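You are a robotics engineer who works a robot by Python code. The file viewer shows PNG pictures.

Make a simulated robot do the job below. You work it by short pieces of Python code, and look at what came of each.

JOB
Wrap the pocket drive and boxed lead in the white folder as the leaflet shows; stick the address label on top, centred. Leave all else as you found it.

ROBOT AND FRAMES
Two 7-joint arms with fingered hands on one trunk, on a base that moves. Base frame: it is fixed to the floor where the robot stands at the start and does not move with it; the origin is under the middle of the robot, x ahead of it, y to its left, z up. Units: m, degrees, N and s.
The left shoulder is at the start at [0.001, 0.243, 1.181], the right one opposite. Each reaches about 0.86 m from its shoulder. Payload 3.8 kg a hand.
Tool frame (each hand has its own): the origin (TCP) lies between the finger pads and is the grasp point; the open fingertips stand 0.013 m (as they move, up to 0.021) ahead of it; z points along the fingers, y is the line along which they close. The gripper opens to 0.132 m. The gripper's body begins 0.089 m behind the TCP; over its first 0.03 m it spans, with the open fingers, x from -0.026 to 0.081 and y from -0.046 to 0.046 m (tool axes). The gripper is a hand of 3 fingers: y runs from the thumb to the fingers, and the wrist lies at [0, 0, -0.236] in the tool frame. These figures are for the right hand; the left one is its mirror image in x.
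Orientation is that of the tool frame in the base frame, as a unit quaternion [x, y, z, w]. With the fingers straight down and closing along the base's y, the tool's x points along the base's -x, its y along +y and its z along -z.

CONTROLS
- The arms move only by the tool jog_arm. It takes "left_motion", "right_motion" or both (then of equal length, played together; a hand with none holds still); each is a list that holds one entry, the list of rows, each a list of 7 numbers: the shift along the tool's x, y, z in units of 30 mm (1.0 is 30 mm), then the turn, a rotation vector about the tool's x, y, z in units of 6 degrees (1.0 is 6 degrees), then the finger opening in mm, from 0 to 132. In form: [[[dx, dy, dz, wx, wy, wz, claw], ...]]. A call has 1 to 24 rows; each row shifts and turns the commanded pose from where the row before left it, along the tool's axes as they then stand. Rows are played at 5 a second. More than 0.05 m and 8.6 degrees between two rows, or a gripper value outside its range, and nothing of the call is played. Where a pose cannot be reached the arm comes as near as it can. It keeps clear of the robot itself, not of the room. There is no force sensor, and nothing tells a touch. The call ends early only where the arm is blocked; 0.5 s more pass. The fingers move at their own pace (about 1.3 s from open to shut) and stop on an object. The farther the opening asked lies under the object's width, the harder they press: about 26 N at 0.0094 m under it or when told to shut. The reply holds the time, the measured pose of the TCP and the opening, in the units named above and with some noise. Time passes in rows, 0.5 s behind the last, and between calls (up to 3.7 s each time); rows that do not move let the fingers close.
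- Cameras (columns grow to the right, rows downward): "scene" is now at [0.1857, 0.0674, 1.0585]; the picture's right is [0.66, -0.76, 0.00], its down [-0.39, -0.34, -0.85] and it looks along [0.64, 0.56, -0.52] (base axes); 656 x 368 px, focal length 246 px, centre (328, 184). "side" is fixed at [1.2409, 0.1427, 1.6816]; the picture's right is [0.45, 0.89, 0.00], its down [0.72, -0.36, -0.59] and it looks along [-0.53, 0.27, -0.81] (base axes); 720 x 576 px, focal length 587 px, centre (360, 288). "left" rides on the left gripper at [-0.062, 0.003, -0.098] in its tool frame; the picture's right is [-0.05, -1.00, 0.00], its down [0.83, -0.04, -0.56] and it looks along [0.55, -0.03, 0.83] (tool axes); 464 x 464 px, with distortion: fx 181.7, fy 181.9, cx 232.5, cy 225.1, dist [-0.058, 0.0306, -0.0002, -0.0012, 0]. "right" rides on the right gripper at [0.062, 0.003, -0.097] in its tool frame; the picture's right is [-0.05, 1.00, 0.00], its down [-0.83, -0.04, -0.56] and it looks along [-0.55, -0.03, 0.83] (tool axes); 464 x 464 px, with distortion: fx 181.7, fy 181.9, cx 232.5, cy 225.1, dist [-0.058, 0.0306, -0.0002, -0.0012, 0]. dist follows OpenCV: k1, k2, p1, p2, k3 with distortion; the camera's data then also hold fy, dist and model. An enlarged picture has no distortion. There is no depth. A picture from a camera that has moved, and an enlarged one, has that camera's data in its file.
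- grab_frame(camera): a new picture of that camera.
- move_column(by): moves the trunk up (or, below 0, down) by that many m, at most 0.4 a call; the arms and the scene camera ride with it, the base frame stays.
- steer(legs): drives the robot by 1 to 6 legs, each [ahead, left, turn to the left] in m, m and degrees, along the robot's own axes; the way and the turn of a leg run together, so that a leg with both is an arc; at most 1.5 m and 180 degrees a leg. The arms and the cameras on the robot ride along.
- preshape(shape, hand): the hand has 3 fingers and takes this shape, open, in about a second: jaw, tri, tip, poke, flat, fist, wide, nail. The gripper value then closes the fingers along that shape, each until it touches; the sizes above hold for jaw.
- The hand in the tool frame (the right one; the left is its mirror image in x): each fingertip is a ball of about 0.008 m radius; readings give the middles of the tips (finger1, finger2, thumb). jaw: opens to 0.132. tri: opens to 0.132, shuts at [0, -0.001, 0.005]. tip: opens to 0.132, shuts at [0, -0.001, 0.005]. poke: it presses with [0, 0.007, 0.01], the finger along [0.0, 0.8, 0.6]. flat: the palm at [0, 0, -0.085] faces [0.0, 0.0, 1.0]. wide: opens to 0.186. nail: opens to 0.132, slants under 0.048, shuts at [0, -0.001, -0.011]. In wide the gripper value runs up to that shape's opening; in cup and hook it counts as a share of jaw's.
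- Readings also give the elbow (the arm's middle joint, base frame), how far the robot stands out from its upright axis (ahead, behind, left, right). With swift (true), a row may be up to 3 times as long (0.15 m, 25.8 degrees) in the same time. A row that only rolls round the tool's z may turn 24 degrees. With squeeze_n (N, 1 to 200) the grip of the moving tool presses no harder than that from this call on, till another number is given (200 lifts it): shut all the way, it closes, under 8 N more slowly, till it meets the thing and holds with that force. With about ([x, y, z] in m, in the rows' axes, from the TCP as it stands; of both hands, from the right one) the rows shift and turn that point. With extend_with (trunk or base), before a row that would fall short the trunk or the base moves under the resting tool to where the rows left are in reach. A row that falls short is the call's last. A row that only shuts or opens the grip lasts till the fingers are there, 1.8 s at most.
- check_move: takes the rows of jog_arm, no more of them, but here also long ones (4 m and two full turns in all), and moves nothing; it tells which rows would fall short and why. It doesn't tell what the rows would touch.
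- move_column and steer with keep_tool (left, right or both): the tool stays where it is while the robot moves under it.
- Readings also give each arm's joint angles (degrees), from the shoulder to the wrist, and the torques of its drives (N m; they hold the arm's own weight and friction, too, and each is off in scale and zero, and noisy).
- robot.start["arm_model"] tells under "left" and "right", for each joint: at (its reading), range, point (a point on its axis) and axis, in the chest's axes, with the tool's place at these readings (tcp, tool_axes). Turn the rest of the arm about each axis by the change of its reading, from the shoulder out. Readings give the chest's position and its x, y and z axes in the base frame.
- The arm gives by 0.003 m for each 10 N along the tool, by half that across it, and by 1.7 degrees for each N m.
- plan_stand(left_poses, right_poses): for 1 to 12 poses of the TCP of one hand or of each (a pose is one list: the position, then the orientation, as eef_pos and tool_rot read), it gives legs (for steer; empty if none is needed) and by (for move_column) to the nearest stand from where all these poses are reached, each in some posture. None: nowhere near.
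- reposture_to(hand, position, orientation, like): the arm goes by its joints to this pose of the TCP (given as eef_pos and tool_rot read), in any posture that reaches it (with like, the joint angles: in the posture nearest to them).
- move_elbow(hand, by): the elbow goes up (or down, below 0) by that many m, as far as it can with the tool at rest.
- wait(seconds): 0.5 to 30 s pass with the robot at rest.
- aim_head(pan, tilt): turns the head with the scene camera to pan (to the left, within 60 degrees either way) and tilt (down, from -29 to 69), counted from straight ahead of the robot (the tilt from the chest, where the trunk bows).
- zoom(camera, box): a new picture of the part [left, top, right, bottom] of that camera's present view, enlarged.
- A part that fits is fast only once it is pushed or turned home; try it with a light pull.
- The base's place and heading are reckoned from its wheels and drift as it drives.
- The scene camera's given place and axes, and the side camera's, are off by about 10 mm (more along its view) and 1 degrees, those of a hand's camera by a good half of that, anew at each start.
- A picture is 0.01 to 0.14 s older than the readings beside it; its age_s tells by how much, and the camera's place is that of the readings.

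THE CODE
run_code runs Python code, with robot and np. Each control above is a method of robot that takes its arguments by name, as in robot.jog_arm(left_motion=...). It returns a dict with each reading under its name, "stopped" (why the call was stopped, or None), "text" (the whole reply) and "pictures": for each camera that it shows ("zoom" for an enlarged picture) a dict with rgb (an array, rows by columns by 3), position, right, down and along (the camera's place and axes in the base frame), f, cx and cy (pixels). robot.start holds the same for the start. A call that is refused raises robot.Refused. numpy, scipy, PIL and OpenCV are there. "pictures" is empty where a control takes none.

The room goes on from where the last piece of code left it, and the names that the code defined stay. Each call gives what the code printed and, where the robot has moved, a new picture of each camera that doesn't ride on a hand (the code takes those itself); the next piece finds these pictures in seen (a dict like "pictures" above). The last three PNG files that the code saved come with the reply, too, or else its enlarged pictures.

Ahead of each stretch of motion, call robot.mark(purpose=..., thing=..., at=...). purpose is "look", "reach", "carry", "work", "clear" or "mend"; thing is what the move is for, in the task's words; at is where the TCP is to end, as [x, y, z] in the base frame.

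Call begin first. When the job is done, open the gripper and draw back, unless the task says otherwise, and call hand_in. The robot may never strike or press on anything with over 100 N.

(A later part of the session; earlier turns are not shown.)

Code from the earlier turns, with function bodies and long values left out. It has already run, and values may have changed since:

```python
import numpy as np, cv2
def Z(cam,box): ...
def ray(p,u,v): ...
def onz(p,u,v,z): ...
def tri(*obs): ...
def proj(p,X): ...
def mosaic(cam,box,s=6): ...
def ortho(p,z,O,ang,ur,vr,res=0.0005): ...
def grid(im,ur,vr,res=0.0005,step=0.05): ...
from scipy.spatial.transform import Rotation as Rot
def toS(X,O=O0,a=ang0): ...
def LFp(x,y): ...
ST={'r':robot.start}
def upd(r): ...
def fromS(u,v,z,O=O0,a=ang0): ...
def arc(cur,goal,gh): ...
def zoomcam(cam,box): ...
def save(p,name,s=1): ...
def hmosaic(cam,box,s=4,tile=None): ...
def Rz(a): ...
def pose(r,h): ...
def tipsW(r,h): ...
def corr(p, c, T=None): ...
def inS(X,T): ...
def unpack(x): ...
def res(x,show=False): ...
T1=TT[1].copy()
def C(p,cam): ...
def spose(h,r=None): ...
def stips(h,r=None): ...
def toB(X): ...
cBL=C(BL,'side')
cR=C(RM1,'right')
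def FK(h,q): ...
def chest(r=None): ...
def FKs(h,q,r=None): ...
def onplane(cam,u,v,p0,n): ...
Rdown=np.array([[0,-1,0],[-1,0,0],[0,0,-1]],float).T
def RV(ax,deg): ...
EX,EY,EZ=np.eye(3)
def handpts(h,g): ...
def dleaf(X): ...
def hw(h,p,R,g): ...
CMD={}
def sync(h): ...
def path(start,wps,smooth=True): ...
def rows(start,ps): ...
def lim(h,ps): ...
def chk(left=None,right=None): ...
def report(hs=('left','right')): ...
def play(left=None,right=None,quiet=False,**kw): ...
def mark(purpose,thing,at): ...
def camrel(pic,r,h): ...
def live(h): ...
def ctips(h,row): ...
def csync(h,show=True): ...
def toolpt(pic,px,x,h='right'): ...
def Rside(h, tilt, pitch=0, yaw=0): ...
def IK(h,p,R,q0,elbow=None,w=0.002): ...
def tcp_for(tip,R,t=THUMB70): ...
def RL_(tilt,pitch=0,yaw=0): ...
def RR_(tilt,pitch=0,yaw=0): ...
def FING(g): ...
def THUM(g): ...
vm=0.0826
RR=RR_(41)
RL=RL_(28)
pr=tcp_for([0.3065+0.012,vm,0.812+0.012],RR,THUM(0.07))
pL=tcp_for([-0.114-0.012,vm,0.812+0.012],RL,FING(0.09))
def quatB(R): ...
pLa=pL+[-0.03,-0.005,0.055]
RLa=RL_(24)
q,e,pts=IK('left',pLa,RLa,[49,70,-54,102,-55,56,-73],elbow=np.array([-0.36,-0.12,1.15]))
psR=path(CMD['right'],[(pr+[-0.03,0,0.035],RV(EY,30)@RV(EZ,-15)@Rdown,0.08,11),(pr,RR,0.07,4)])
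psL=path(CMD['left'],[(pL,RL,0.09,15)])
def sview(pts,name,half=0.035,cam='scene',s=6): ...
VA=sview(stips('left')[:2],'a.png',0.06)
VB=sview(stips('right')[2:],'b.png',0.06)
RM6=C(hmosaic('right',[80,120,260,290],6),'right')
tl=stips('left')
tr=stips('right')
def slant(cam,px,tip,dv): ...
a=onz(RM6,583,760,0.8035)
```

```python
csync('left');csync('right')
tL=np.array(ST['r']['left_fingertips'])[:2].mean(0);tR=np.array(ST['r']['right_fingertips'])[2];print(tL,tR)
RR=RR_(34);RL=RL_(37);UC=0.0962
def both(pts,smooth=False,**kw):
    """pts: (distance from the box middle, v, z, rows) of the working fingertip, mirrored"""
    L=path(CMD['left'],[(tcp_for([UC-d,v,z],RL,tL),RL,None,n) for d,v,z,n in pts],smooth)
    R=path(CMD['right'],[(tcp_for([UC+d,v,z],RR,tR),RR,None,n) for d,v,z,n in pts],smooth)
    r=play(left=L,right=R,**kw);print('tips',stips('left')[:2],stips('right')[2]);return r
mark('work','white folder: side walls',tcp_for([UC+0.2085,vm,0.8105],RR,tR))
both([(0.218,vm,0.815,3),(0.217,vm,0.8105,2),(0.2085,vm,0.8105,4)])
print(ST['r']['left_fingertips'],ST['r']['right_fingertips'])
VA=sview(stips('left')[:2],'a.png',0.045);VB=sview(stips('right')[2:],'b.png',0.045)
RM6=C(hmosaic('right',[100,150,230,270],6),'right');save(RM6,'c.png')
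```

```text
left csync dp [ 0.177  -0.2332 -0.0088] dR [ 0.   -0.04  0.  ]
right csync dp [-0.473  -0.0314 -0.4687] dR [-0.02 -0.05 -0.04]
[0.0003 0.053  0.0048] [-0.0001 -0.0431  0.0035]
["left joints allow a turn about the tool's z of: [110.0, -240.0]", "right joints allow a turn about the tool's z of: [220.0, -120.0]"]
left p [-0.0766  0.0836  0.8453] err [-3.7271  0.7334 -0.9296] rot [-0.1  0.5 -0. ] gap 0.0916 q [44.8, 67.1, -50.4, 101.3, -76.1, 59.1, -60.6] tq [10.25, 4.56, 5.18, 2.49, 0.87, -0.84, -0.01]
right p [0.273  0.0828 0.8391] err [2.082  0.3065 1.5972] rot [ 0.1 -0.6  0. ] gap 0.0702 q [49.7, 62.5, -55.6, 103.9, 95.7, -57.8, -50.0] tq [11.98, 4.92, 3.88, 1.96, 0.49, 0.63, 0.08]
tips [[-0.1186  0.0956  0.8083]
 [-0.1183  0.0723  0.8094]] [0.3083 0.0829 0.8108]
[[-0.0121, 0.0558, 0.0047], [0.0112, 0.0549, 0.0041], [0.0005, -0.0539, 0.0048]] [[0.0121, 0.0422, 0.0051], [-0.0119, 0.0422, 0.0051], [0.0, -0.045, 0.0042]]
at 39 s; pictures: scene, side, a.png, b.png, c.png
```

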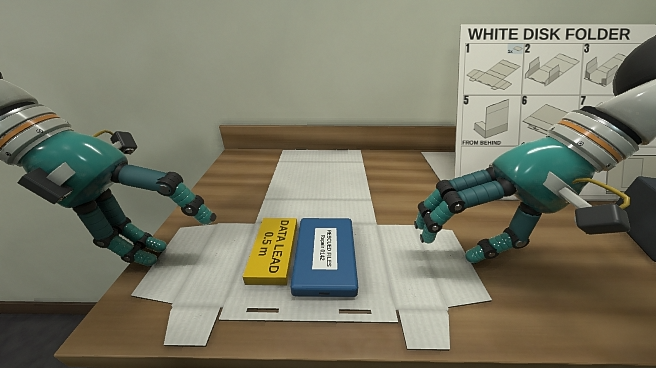

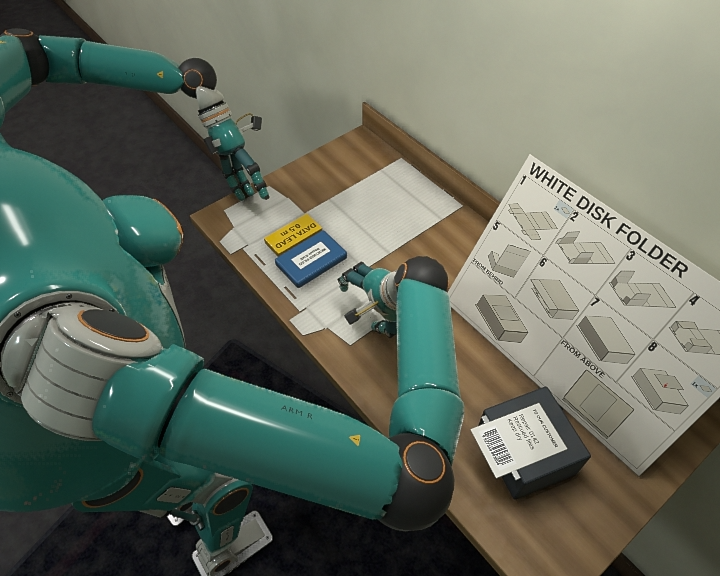

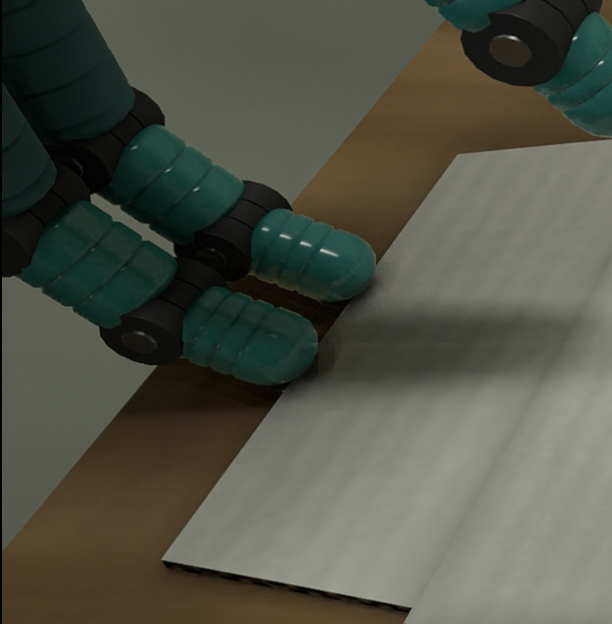

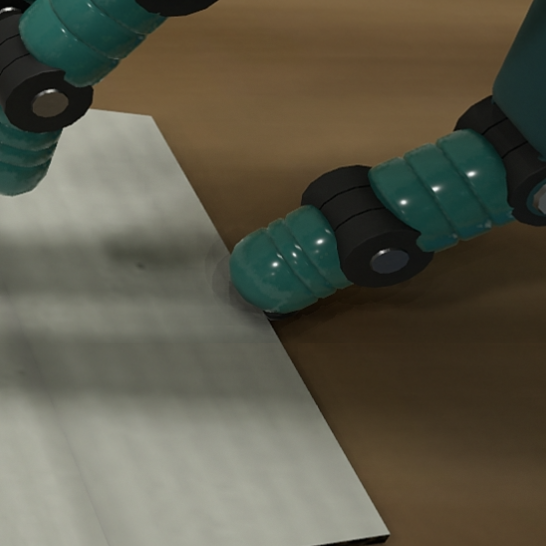

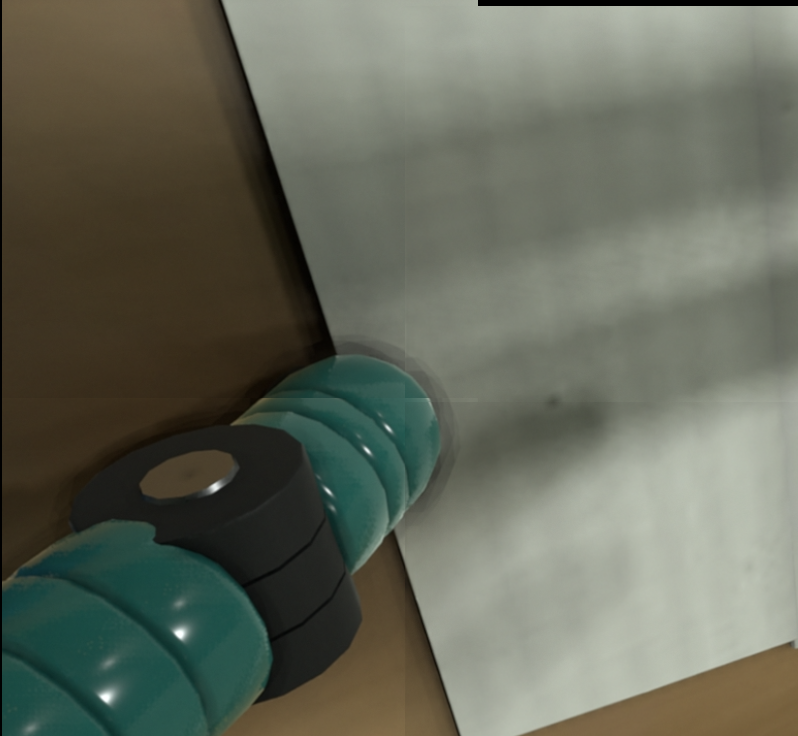

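```python
def arcpt(th,d0=0.2085,z0=0.8105,Rr=0.114):
    t=np.radians(th);return d0-Rr*(1-np.cos(t)),vm,z0+Rr*np.sin(t)
both([(*arcpt(t),1) for t in (1,2.5,4,6,8)])
print(ST['r']['left_fingertips'],ST['r']['right_fingertips'])
VA=sview(stips('left')[:2],'a.png',0.06);VB=sview(stips('right')[2:],'b.png',0.06)
```

```text
["left joints allow a turn about the tool's z of: [110.0, -240.0]", "right joints allow a turn about the tool's z of: [220.0, -120.0]"]
left p [-0.0734  0.0829  0.8629] err [-1.6004  0.0799  0.8046] rot [-0.1  0.5 -0. ] gap 0.0904 q [45.7, 68.1, -49.7, 102.7, -75.4, 60.0, -59.2] tq [11.25, 5.74, 6.73, 3.44, 1.27, -0.81, -0.03]
right p [0.2747 0.0834 0.853 ] err [ 4.8796  0.939  -0.3686] rot [-0.2 -0.5 -0.1] gap 0.0704 q [50.8, 63.3, -54.9, 104.9, 96.5, -59.0, -48.7] tq [14.99, 4.33, 5.59, 2.55, 0.9, 1.62, 0.02]
tips [[-0.1136  0.095   0.8277]
 [-0.1126  0.0711  0.8268]] [0.3115 0.0828 0.8245]
[[-0.0121, 0.0533, 0.0043], [0.0118, 0.053, 0.0057], [-0.0011, -0.0538, 0.0057]] [[0.0121, 0.0422, 0.0051], [-0.0119, 0.0422, 0.0051], [0.0005, -0.0464, 0.0035]]
at 41 s; pictures: scene, side, a.png, b.png
```

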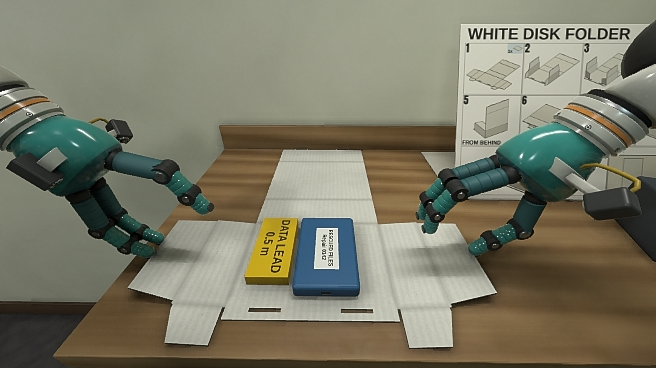

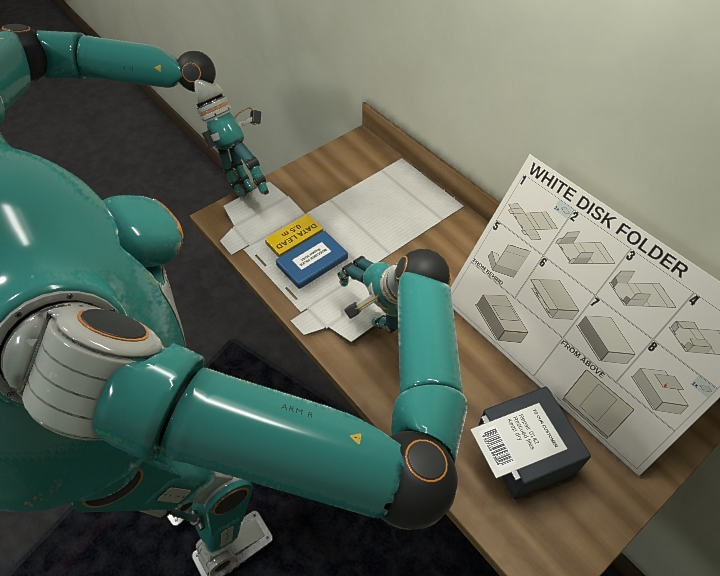

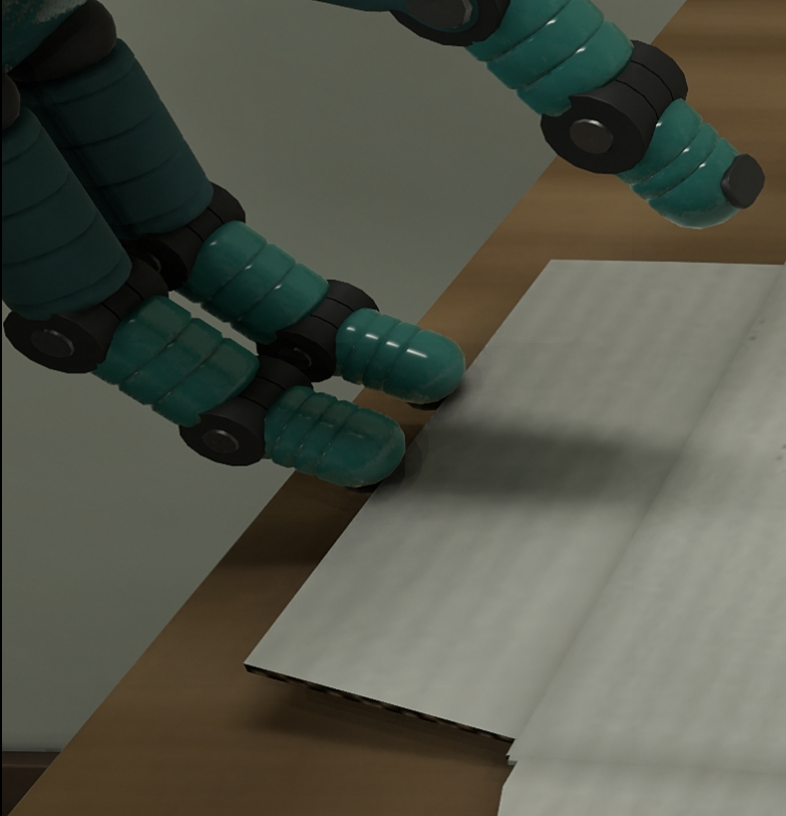

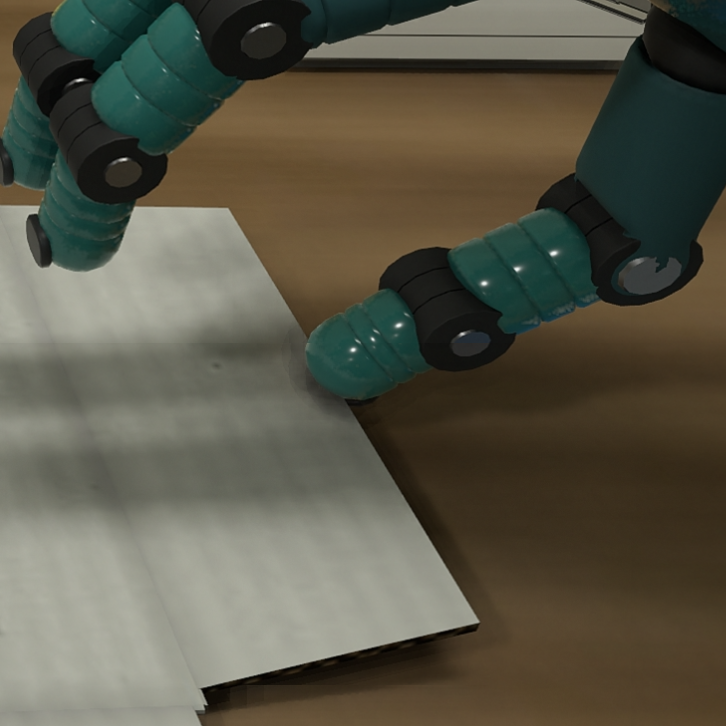

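```python
def onv(cam,px,v): return onplane(cam,*px,np.array([0,v,0]),EY)
print('L flap',onv(VA,(244,663),0.0262),onv(VA,(551,260),0.139),'L crease',onv(VA,(513,738),0.0166),onv(VA,(784,265),0.1475))
print('R flap',onv(VB,(480,623),0.0262),onv(VB,(229,209),0.139),'R crease',onv(VB,(203,688),0.0166))
VC=C(mosaic('scene',[115,190,515,360],4),'scene');save(VC,'a.png')
save(mosaic('side',[200,170,420,360],6),'b.png')
```

```text
L flap [-0.1102  0.0262  0.8196] [-0.1105  0.139   0.8195] L crease [-0.0564  0.0166  0.8117] [-0.0567  0.1475  0.8107]
R flap [0.3074 0.0262 0.8176] [0.3076 0.139  0.8171] R crease [0.2538 0.0166 0.8112]
at 41 s; pictures: a.png, b.png
```

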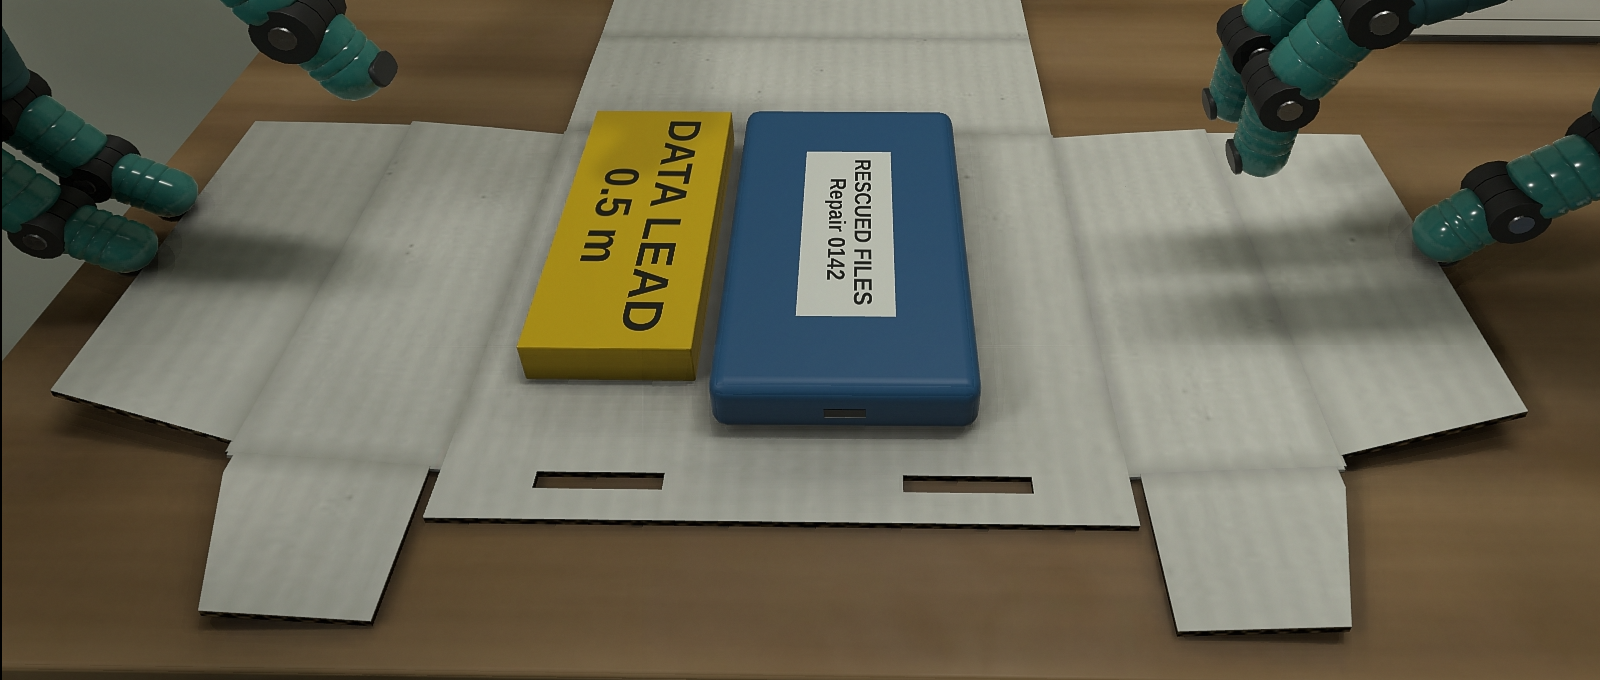

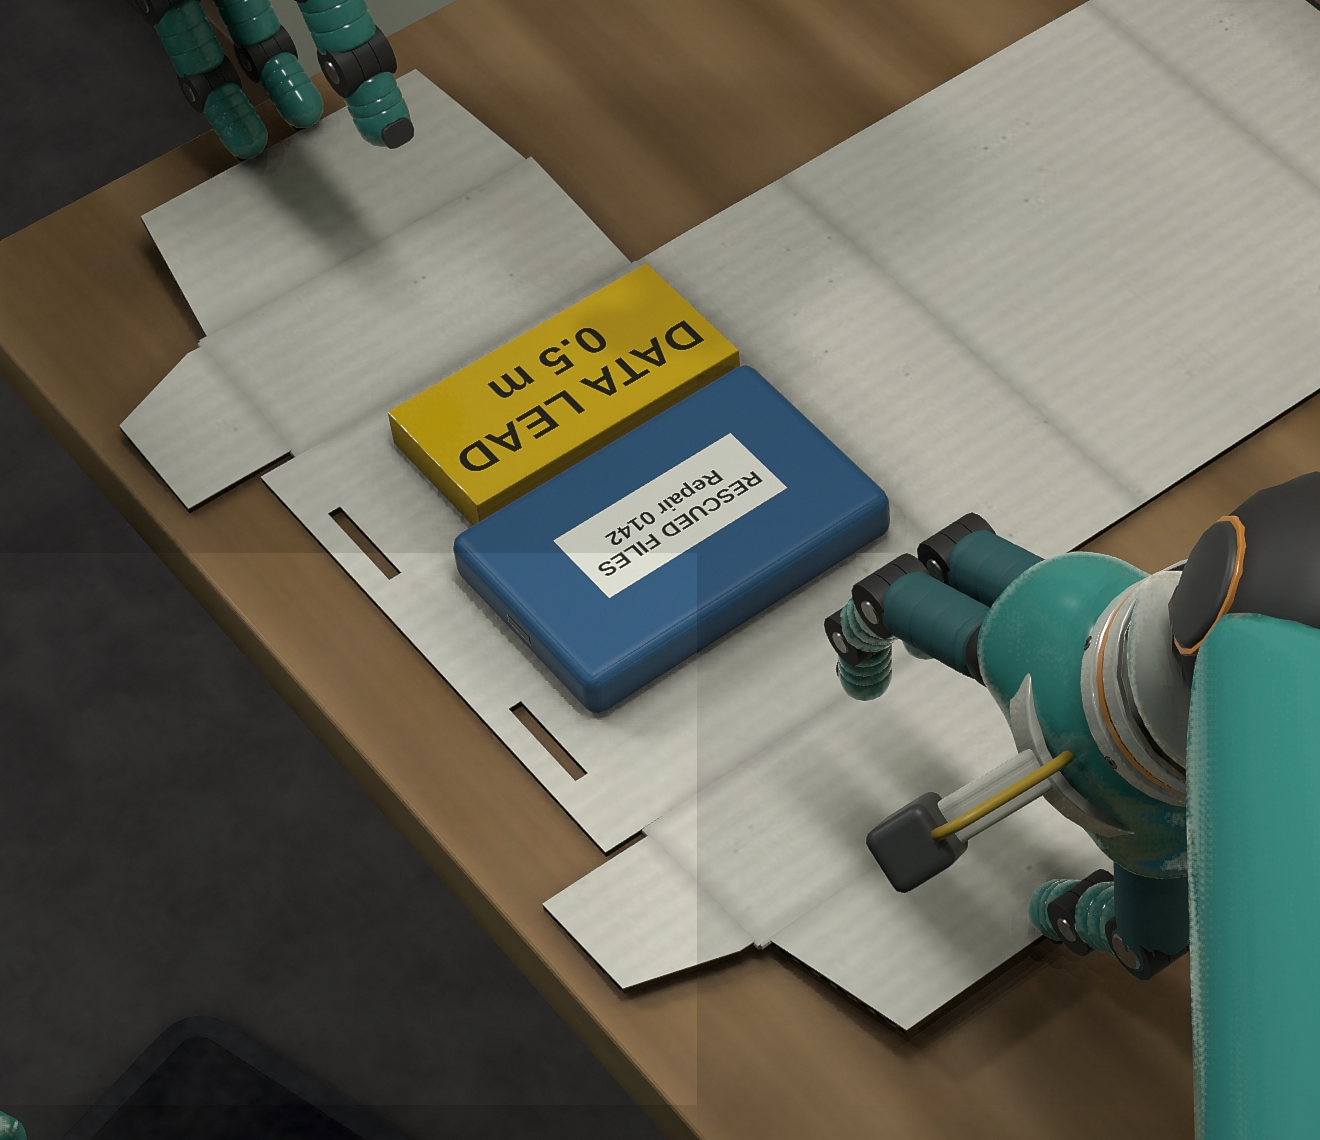

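```python
ZH=0.802;HW=0.0962;UC=0.0972
def sidepose(h,d,v,z,tilt,g,pitch=0,yaw=0):
    if h=='right':
        R=RR_(tilt,pitch,yaw);return tcp_for([UC+d,v,z],R,np.array([0,-g/2-0.0085,0.0038])),R,g
    R=RL_(tilt+3,pitch,yaw);return tcp_for([UC-d,v,z],R,np.array([0,g/2+0.008,0.005])),R,g
def nailpt(th,rad,rot):
    t=np.radians(th);a=np.radians(rot)
    c=np.array([HW+rad*np.cos(t),ZH+rad*np.sin(t)])
    o=np.array([0.0025*np.cos(a)-0.0087*np.sin(a),0.0025*np.sin(a)+0.0087*np.cos(a)])
    return c+o
L=[];R_=[]
for th in np.arange(11,50.1,3):
    rot=(th-8)*0.5;d,z=nailpt(th,0.1098+0.0012*min(1,(th-8)/9),rot)
    L.append(sidepose('left',d,vm,z,34-rot,0.09));R_.append(sidepose('right',d,vm,z,34-rot,0.07))
print(rows(CMD['left'],L)[:2],rows(CMD['right'],R_)[:2]);chk(left=L,right=R_)
play(left=L,right=R_);print(stips('left')[:2],stips('right')[2])
VC=C(mosaic('scene',[100,110,540,360],4),'scene');save(VC,'a.png')
```

```text
[[0.008333333333333342, -0.15898625308516381, -0.06977137713058251, -0.2500000000000015, 0.0, 0.0, 90.0], [0.0, -0.14535326938963394, -0.08959545117628182, -0.2499999999999977, 0.0, 0.0, 90.0]] [[-0.003333333333333429, 0.11017315503555172, -0.1266614205664298, 0.2500000000000005, 0.0, 0.0, 70.0], [0.0, 0.13710827479393733, -0.10512283450312068, 0.24999999999999997, 0.0, 0.0, 70.0]]
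every row is in reach
left fingertips at the last pose, as now bent (base frame): [[0.377, 0.337, 0.896], [0.382, 0.314, 0.896], [0.479, 0.349, 0.925]]
right fingertips at the last pose, as now bent (base frame): [[0.626, 0.371, 0.914], [0.619, 0.394, 0.914], [0.707, 0.402, 0.895]]
["left joints allow a turn about the tool's z of: [140.0, -200.0]", "right joints allow a turn about the tool's z of: [190.0, -150.0]"]
left p [-0.0197  0.0828  0.9156] err [0.3263 0.2106 0.1359] rot [ 0.2 -0.2  0.1] gap 0.0893 q [66.4, 60.3, -58.1, 111.2, -91.8, 77.1, -28.0] tq [12.13, 5.64, 6.35, 0.86, 0.27, -0.31, -0.04]
right p [0.2222 0.0832 0.9112] err [-0.275   0.5877  1.663 ] rot [0.1 0.1 0.1] gap 0.0682 q [71.8, 53.5, -63.3, 109.2, 85.5, -78.6, -21.6] tq [15.51, 5.25, 5.76, 0.36, -0.06, 0.31, 0.03]
[[-0.0697  0.0949  0.8966]
 [-0.0689  0.071   0.8953]] [0.264  0.0836 0.897 ]
at 44 s; pictures: scene, side, a.png
```

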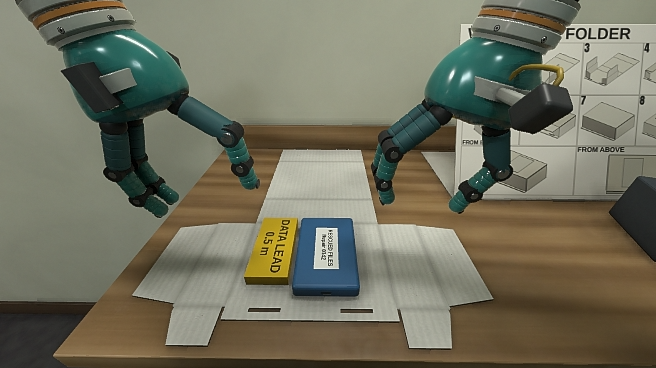

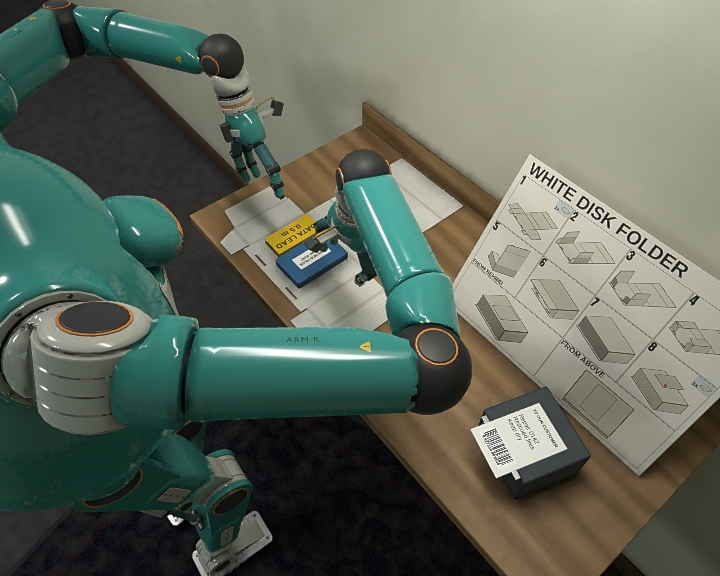

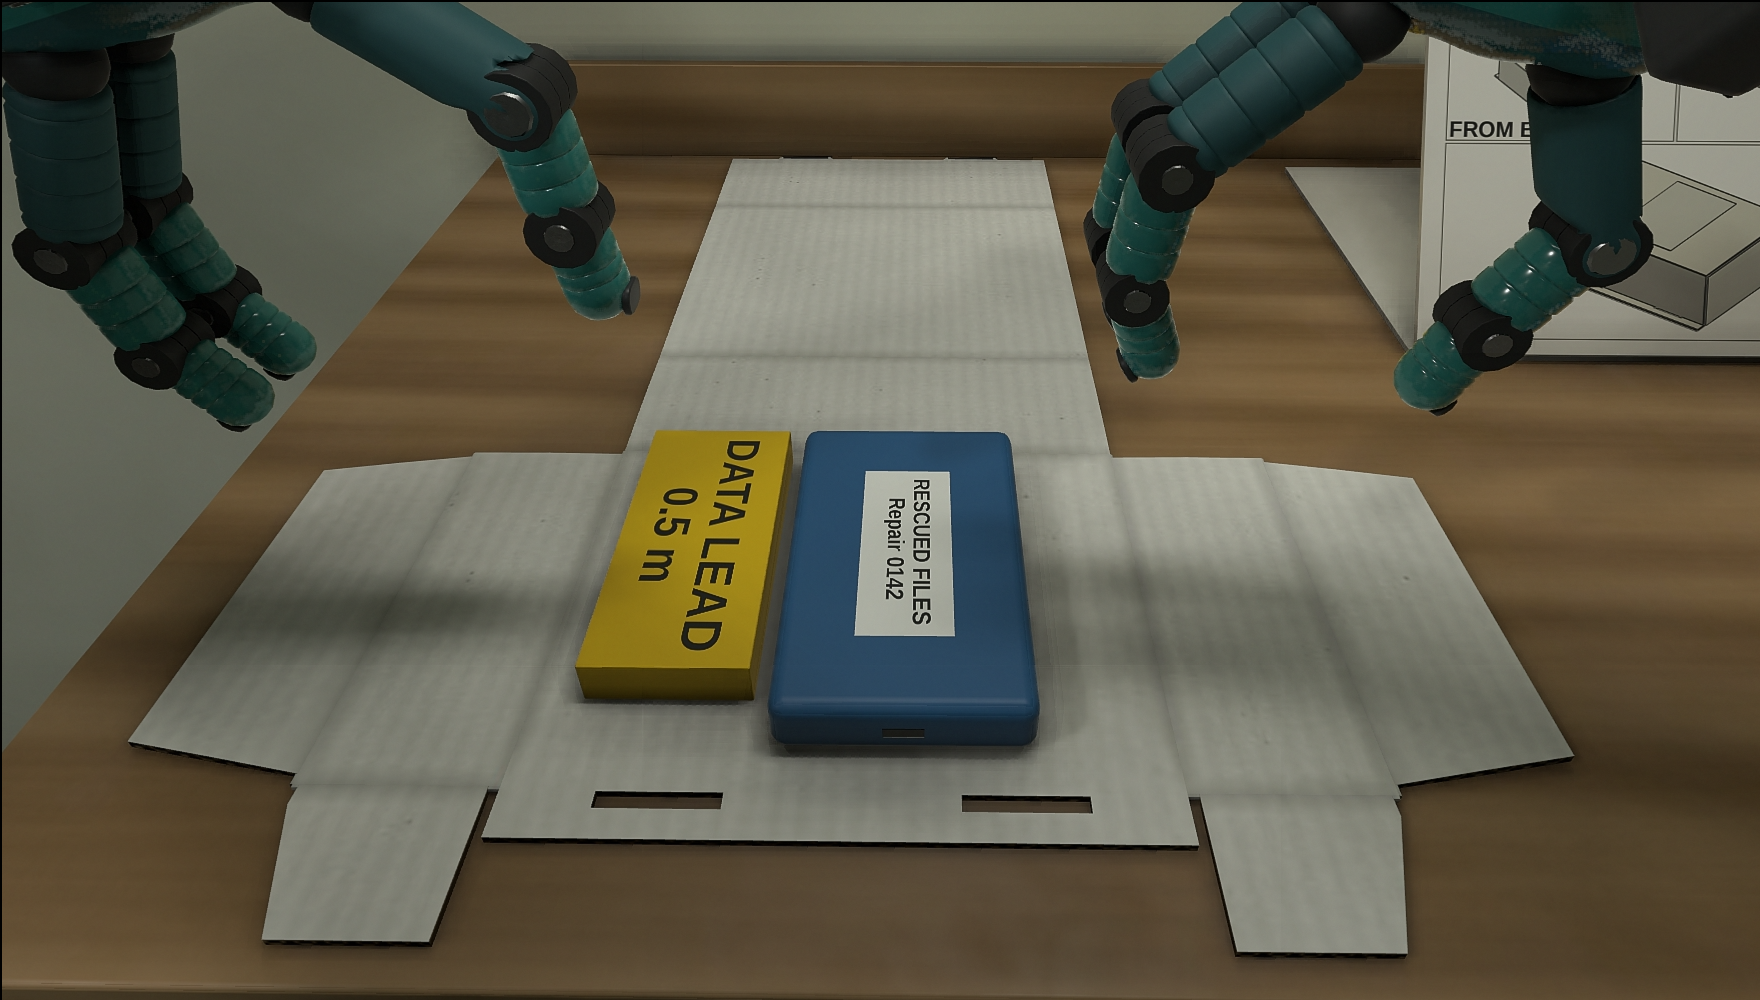

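```python
for px in [(100,988),(800,996)]: print(onz(VC,*px,0.801))
print('blank',onz(VC,484,838,0.8035),onz(VC,1198,845,0.8035),onz(VC,129,741,0.8035),onz(VC,1574,755,0.8035))
VD=C(mosaic('scene',[30,300,250,368],6),'scene');save(VD,'a.png')
REF=C(mosaic('scene',[0,0,656,368],3),'scene')
ur=(-0.2,0.4);vr=(-0.07,0.02)
save(np.vstack([grid(ortho(c,0.801,[0,0],0,ur,vr,0.0004),ur,vr,0.0004,0.02) for c in (cR,cBL,REF)]),'b.png')
```

```text
[-0.0782 -0.0356  0.801 ]
[ 0.0913 -0.0351  0.801 ]
blank [ 0.0024 -0.0001  0.8035] [0.1945 0.0006 0.8035] [-0.1124  0.0265  0.8035] [0.3091 0.0276 0.8035]
at 44 s; pictures: a.png, b.png
```

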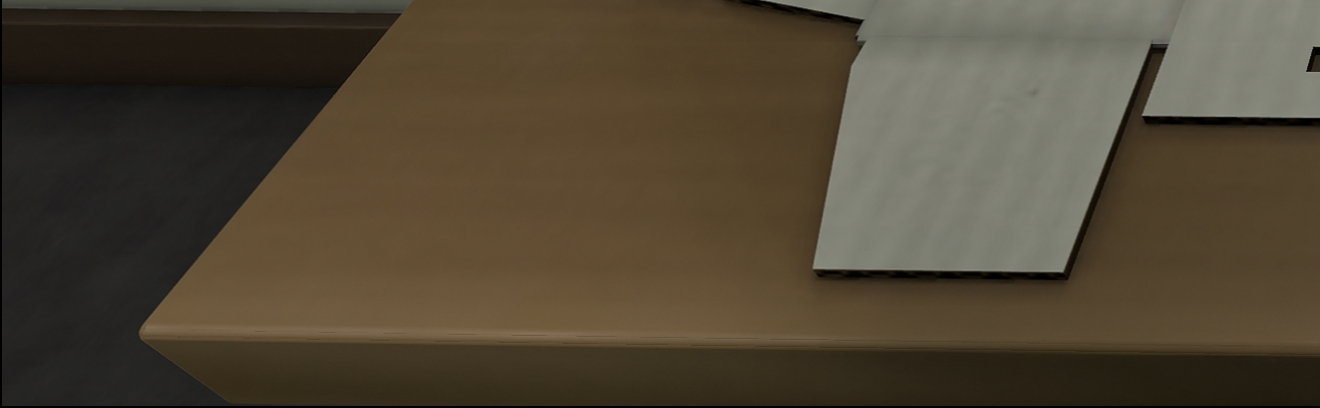

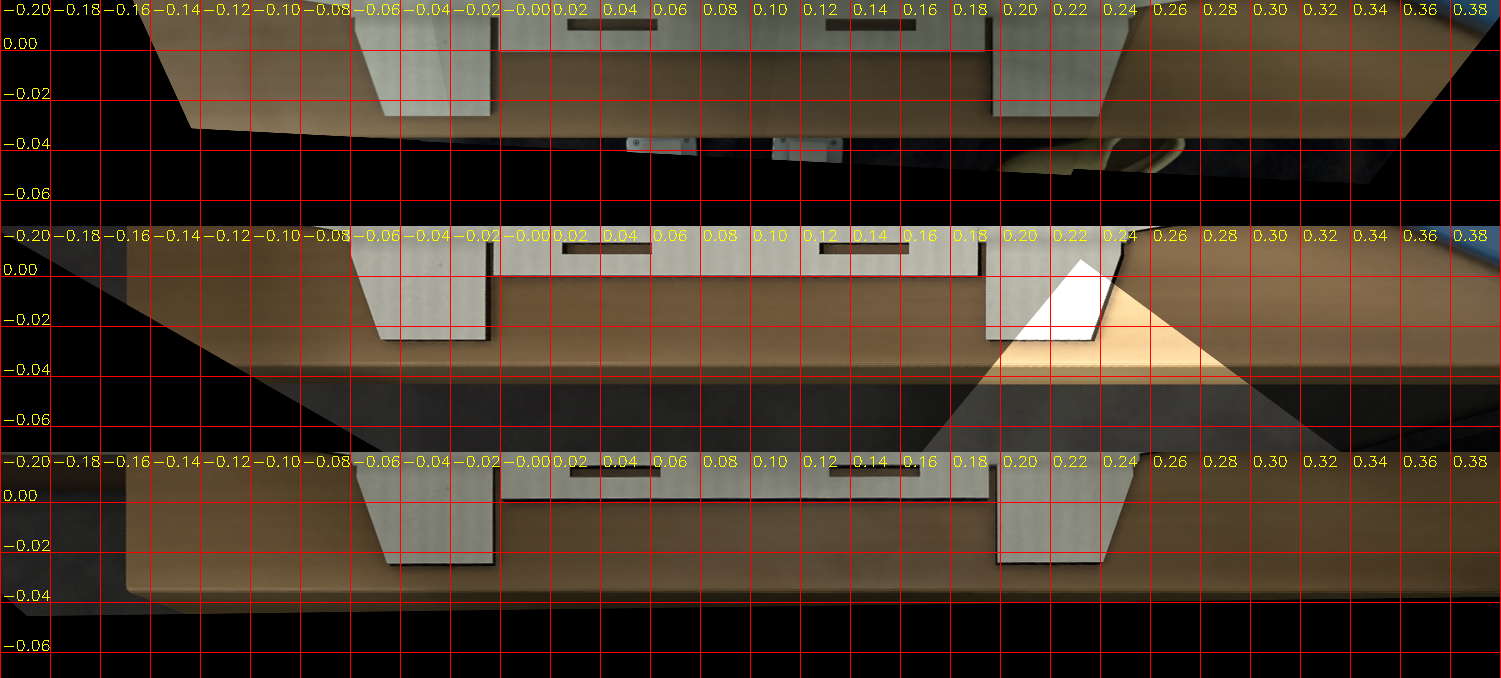

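```python
UC=0.0985
def sides(wps,smooth=True,dvL=0.0,check=False,**kw):
    """wps: (d,v,z,tilt,gap,rows[,pitch,yaw]) of the outer fingertip of each hand, mirrored"""
    ps={}
    for h in ('left','right'):
        w=[]
        for d,v,z,t,g,n,*py in wps:
            p,R,g=sidepose(h,d,v+(dvL if h=='left' else 0),z,t,g,*py);w.append((p,R,g,n))
        ps[h]=path(CMD[h],w,smooth)
    if check: print(lim('left',ps['left']),lim('right',ps['right']));chk(**ps);return ps
    r=play(**ps,**kw);print('tips',stips('left')[:2],stips('right')[2]);return r
csync('left');csync('right')
mark('mend','white folder: draw it to the shelf edge',sidepose('right',0.19,0.036,0.8087,14,0.132)[0])
sides([(0.19,0.12,0.83,14,0.132,5),(0.19,0.12,0.8087,14,0.132,3)])
sides([(0.19,0.118,0.8087,14,0.132,1),(0.19,0.035,0.8087,14,0.132,8)],smooth=False)
save(mosaic('side',[160,150,460,390],4),'b.png')
```

```text
left csync dp [ 0.1729 -0.411   0.1095] dR [ 0.   -0.02 -0.01]
right csync dp [-0.1868 -0.0351  0.395 ] dR [ 0.01 -0.01 -0.02]
["left joints allow a turn about the tool's z of: [130.0, -210.0]", "right joints allow a turn about the tool's z of: [230.0, -140.0]"]
left p [-0.0217  0.1212  0.8381] err [0.5027 1.1774 2.983 ] rot [ 0.1  0.4 -0. ] gap 0.1316 q [62.0, 53.2, -61.9, 97.2, -96.5, 71.3, -37.7] tq [11.12, 4.68, 4.57, 0.87, 0.14, -0.13, 0.02]
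right p [0.2173 0.1198 0.8333] err [ 0.1228 -0.2363  2.8897] rot [ 0.1 -0.3  0.2] gap 0.1316 q [67.0, 46.5, -66.7, 95.6, 80.2, -72.6, -30.4] tq [13.74, 4.92, 3.84, 0.76, -0.13, 0.2, 0.12]
tips [[-0.0912  0.1334  0.8125]
 [-0.0908  0.1091  0.812 ]] [0.2901 0.12   0.8112]
["left joints allow a turn about the tool's z of: [150.0, -200.0]", "right joints allow a turn about the tool's z of: [210.0, -160.0]"]
left p [-0.0218  0.0356  0.8365] err [0.4373 0.6482 1.383 ] rot [ 0.3  0.3 -0.3] gap 0.1309 q [57.1, 60.9, -63.2, 117.2, -102.3, 68.8, -25.2] tq [8.93, 4.68, 3.71, 1.52, 0.68, 0.01, 0.18]
right p [0.2175 0.0377 0.8325] err [0.3443 2.659  2.0897] rot [ 0.4 -0.6  0.3] gap 0.1316 q [63.6, 52.2, -68.9, 115.0, 73.9, -72.1, -16.2] tq [11.45, 4.03, 2.42, 1.61, 0.48, -0.04, 0.37]
tips [[-0.0911  0.0484  0.8109]
 [-0.0909  0.0241  0.8103]] [0.2898 0.0375 0.8116]
at 49 s; pictures: scene, side, b.png
```

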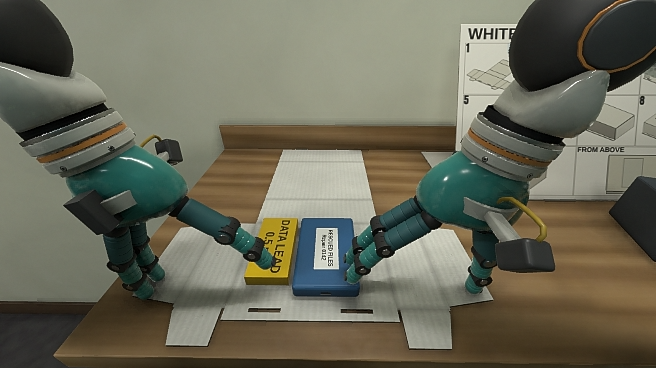

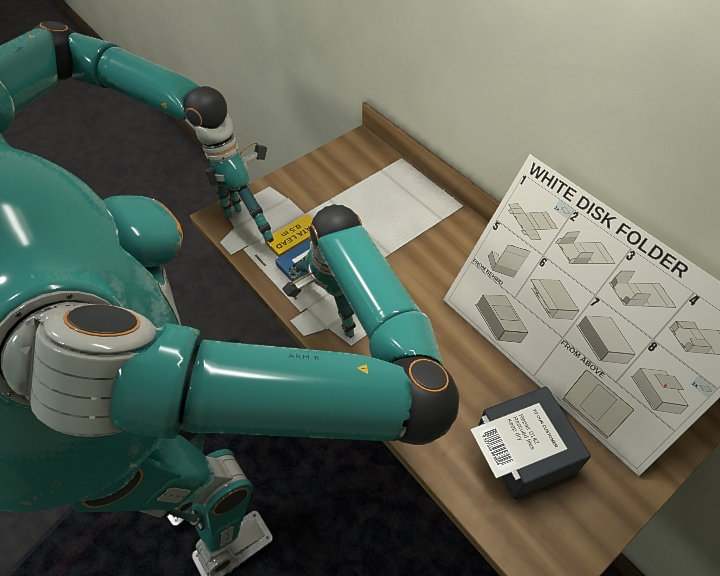

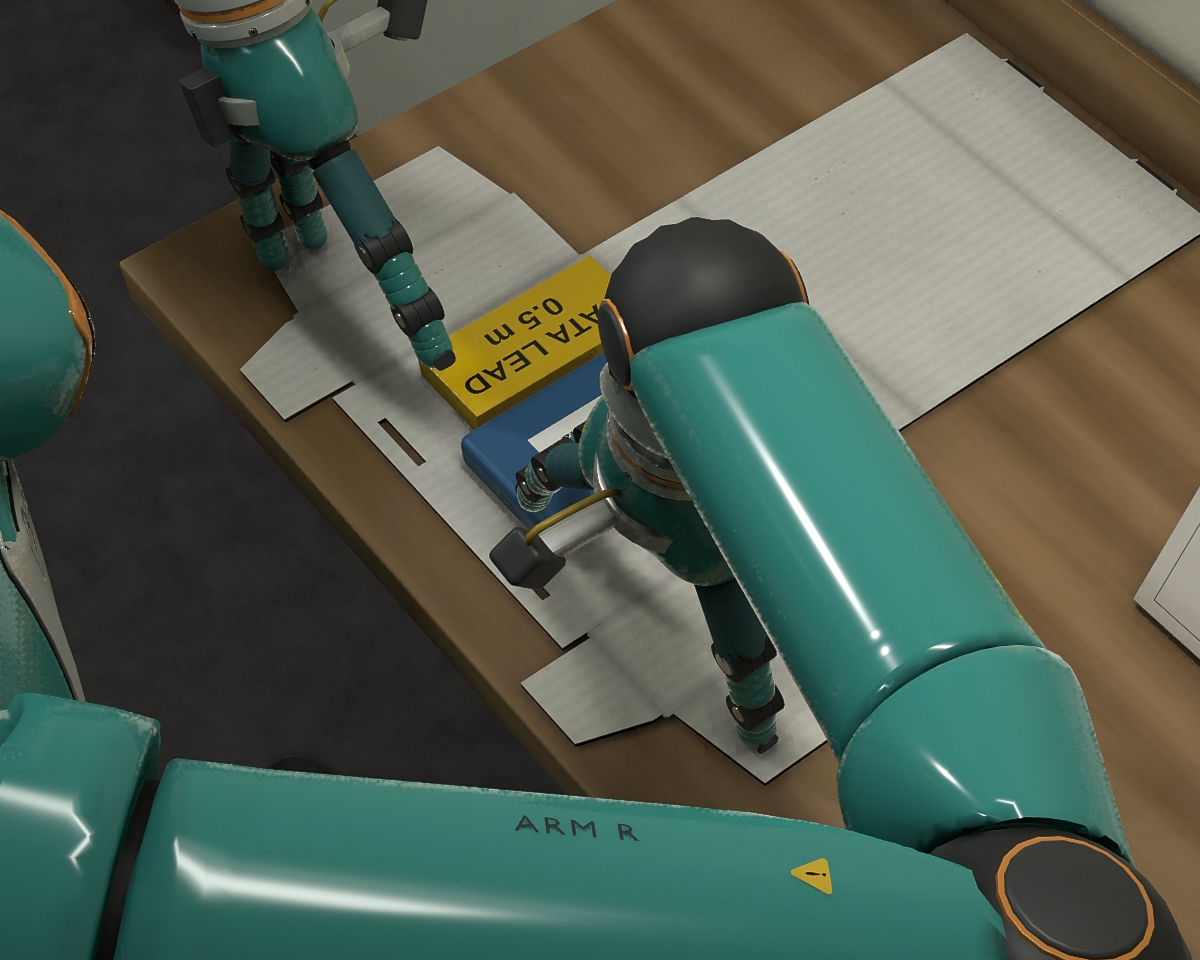

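```python
mark('mend','white folder: draw it to the shelf edge',sidepose('right',0.186,0.063,0.8078,14,0.132)[0])
sides([(0.19,0.045,0.822,14,0.132,2),(0.186,0.152,0.822,14,0.132,5),(0.186,0.158,0.8078,14,0.132,3),(0.186,0.125,0.8078,14,0.132,5)],dvL=0.012)
VC=C(mosaic('scene',[100,180,540,368],3),'scene');save(VC,'a.png')
```

```text
["left joints allow a turn about the tool's z of: [130.0, -210.0]", "right joints allow a turn about the tool's z of: [230.0, -140.0]"]
left p [-0.0184  0.1364  0.8348] err [-0.2394 -0.5636  0.583 ] rot [ 0.  -0.  -0.1] gap 0.1303 q [63.5, 51.5, -62.3, 93.2, -95.5, 71.1, -40.0] tq [12.01, 5.37, 5.95, 1.3, 0.41, -0.2, 0.04]
right p [0.2156 0.1257 0.8303] err [2.4304 0.7047 0.7897] rot [ 0.2 -0.4  0.2] gap 0.1316 q [68.2, 45.9, -67.7, 94.3, 80.6, -71.9, -30.6] tq [14.93, 3.86, 4.29, 0.79, 0.38, -0.03, 0.17]
tips [[-0.0884  0.1486  0.8078]
 [-0.0881  0.1246  0.8099]] [0.2885 0.126  0.8088]
at 52 s; pictures: scene, side, a.png
```

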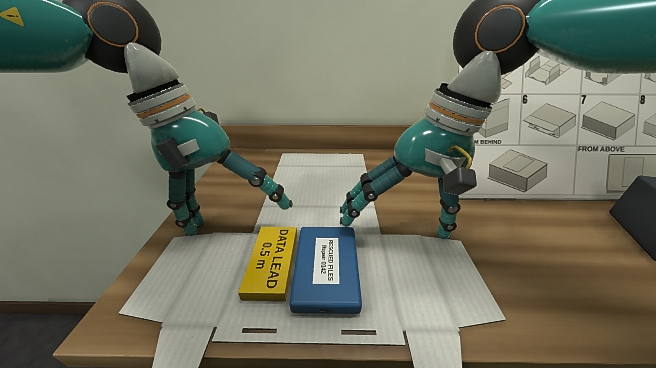

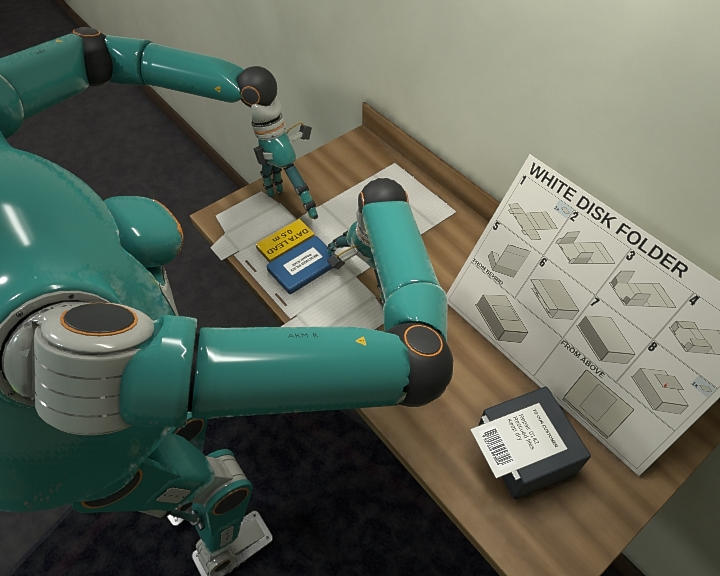

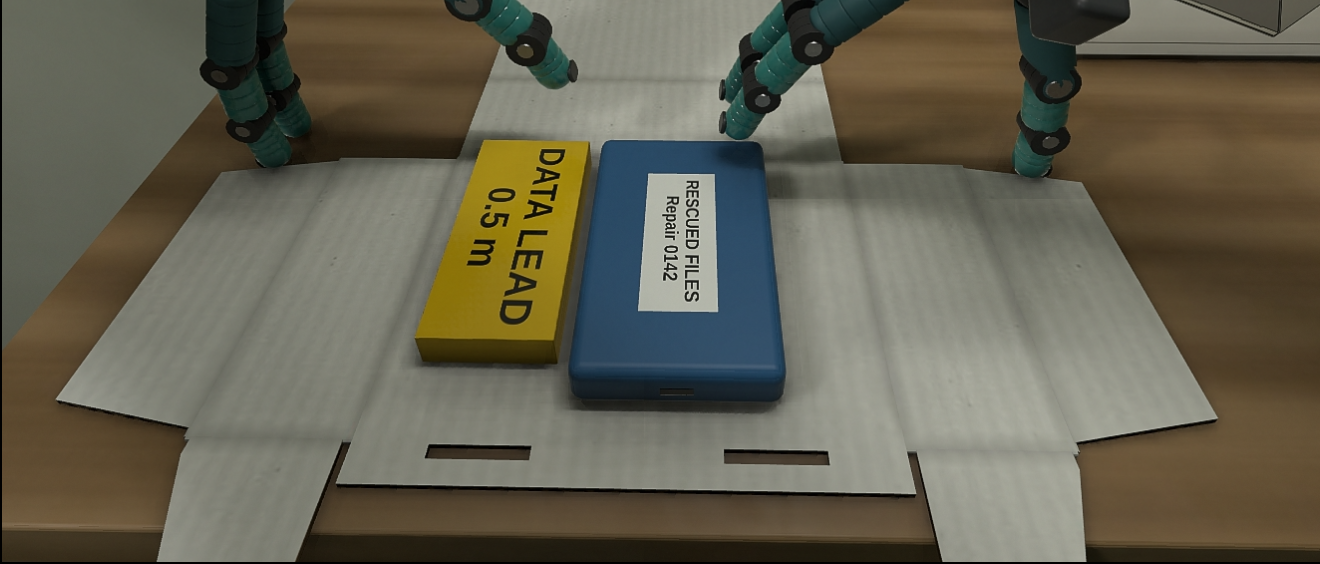

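```python
sides([(0.186,0.0635,0.8078,14,0.132,6),(0.187,0.068,0.81,14,0.132,1),(0.195,0.068,0.83,18,0.125,2)],dvL=0.012,smooth=False)
VS=C(mosaic('side',[160,150,460,390],5),'side');save(VS,'b.png')
VC=C(mosaic('scene',[0,100,656,368],3),'scene');save(VC,'a.png')
```

```text
["left joints allow a turn about the tool's z of: [130.0, -210.0]", "right joints allow a turn about the tool's z of: [200.0, -140.0]"]
left p [-0.0318  0.082   0.8593] err [ 0.7117  2.0422 -0.6328] rot [ 0.2 -0.2  0. ] gap 0.1247 q [58.3, 61.5, -58.8, 108.7, -93.2, 68.0, -35.6] tq [11.83, 5.38, 6.16, 1.41, 0.33, -0.44, -0.02]
right p [0.2272 0.0691 0.8548] err [ 0.0311  1.075  -0.7542] rot [0.1 0.  0.2] gap 0.1264 q [63.7, 55.2, -64.4, 110.7, 81.1, -69.7, -24.6] tq [15.0, 4.94, 5.2, 1.11, -0.01, 0.26, 0.09]
tips [[-0.0921  0.0942  0.828 ]
 [-0.093   0.0701  0.8285]] [0.2945 0.0698 0.8288]
at 54 s; pictures: scene, side, b.png, a.png
```

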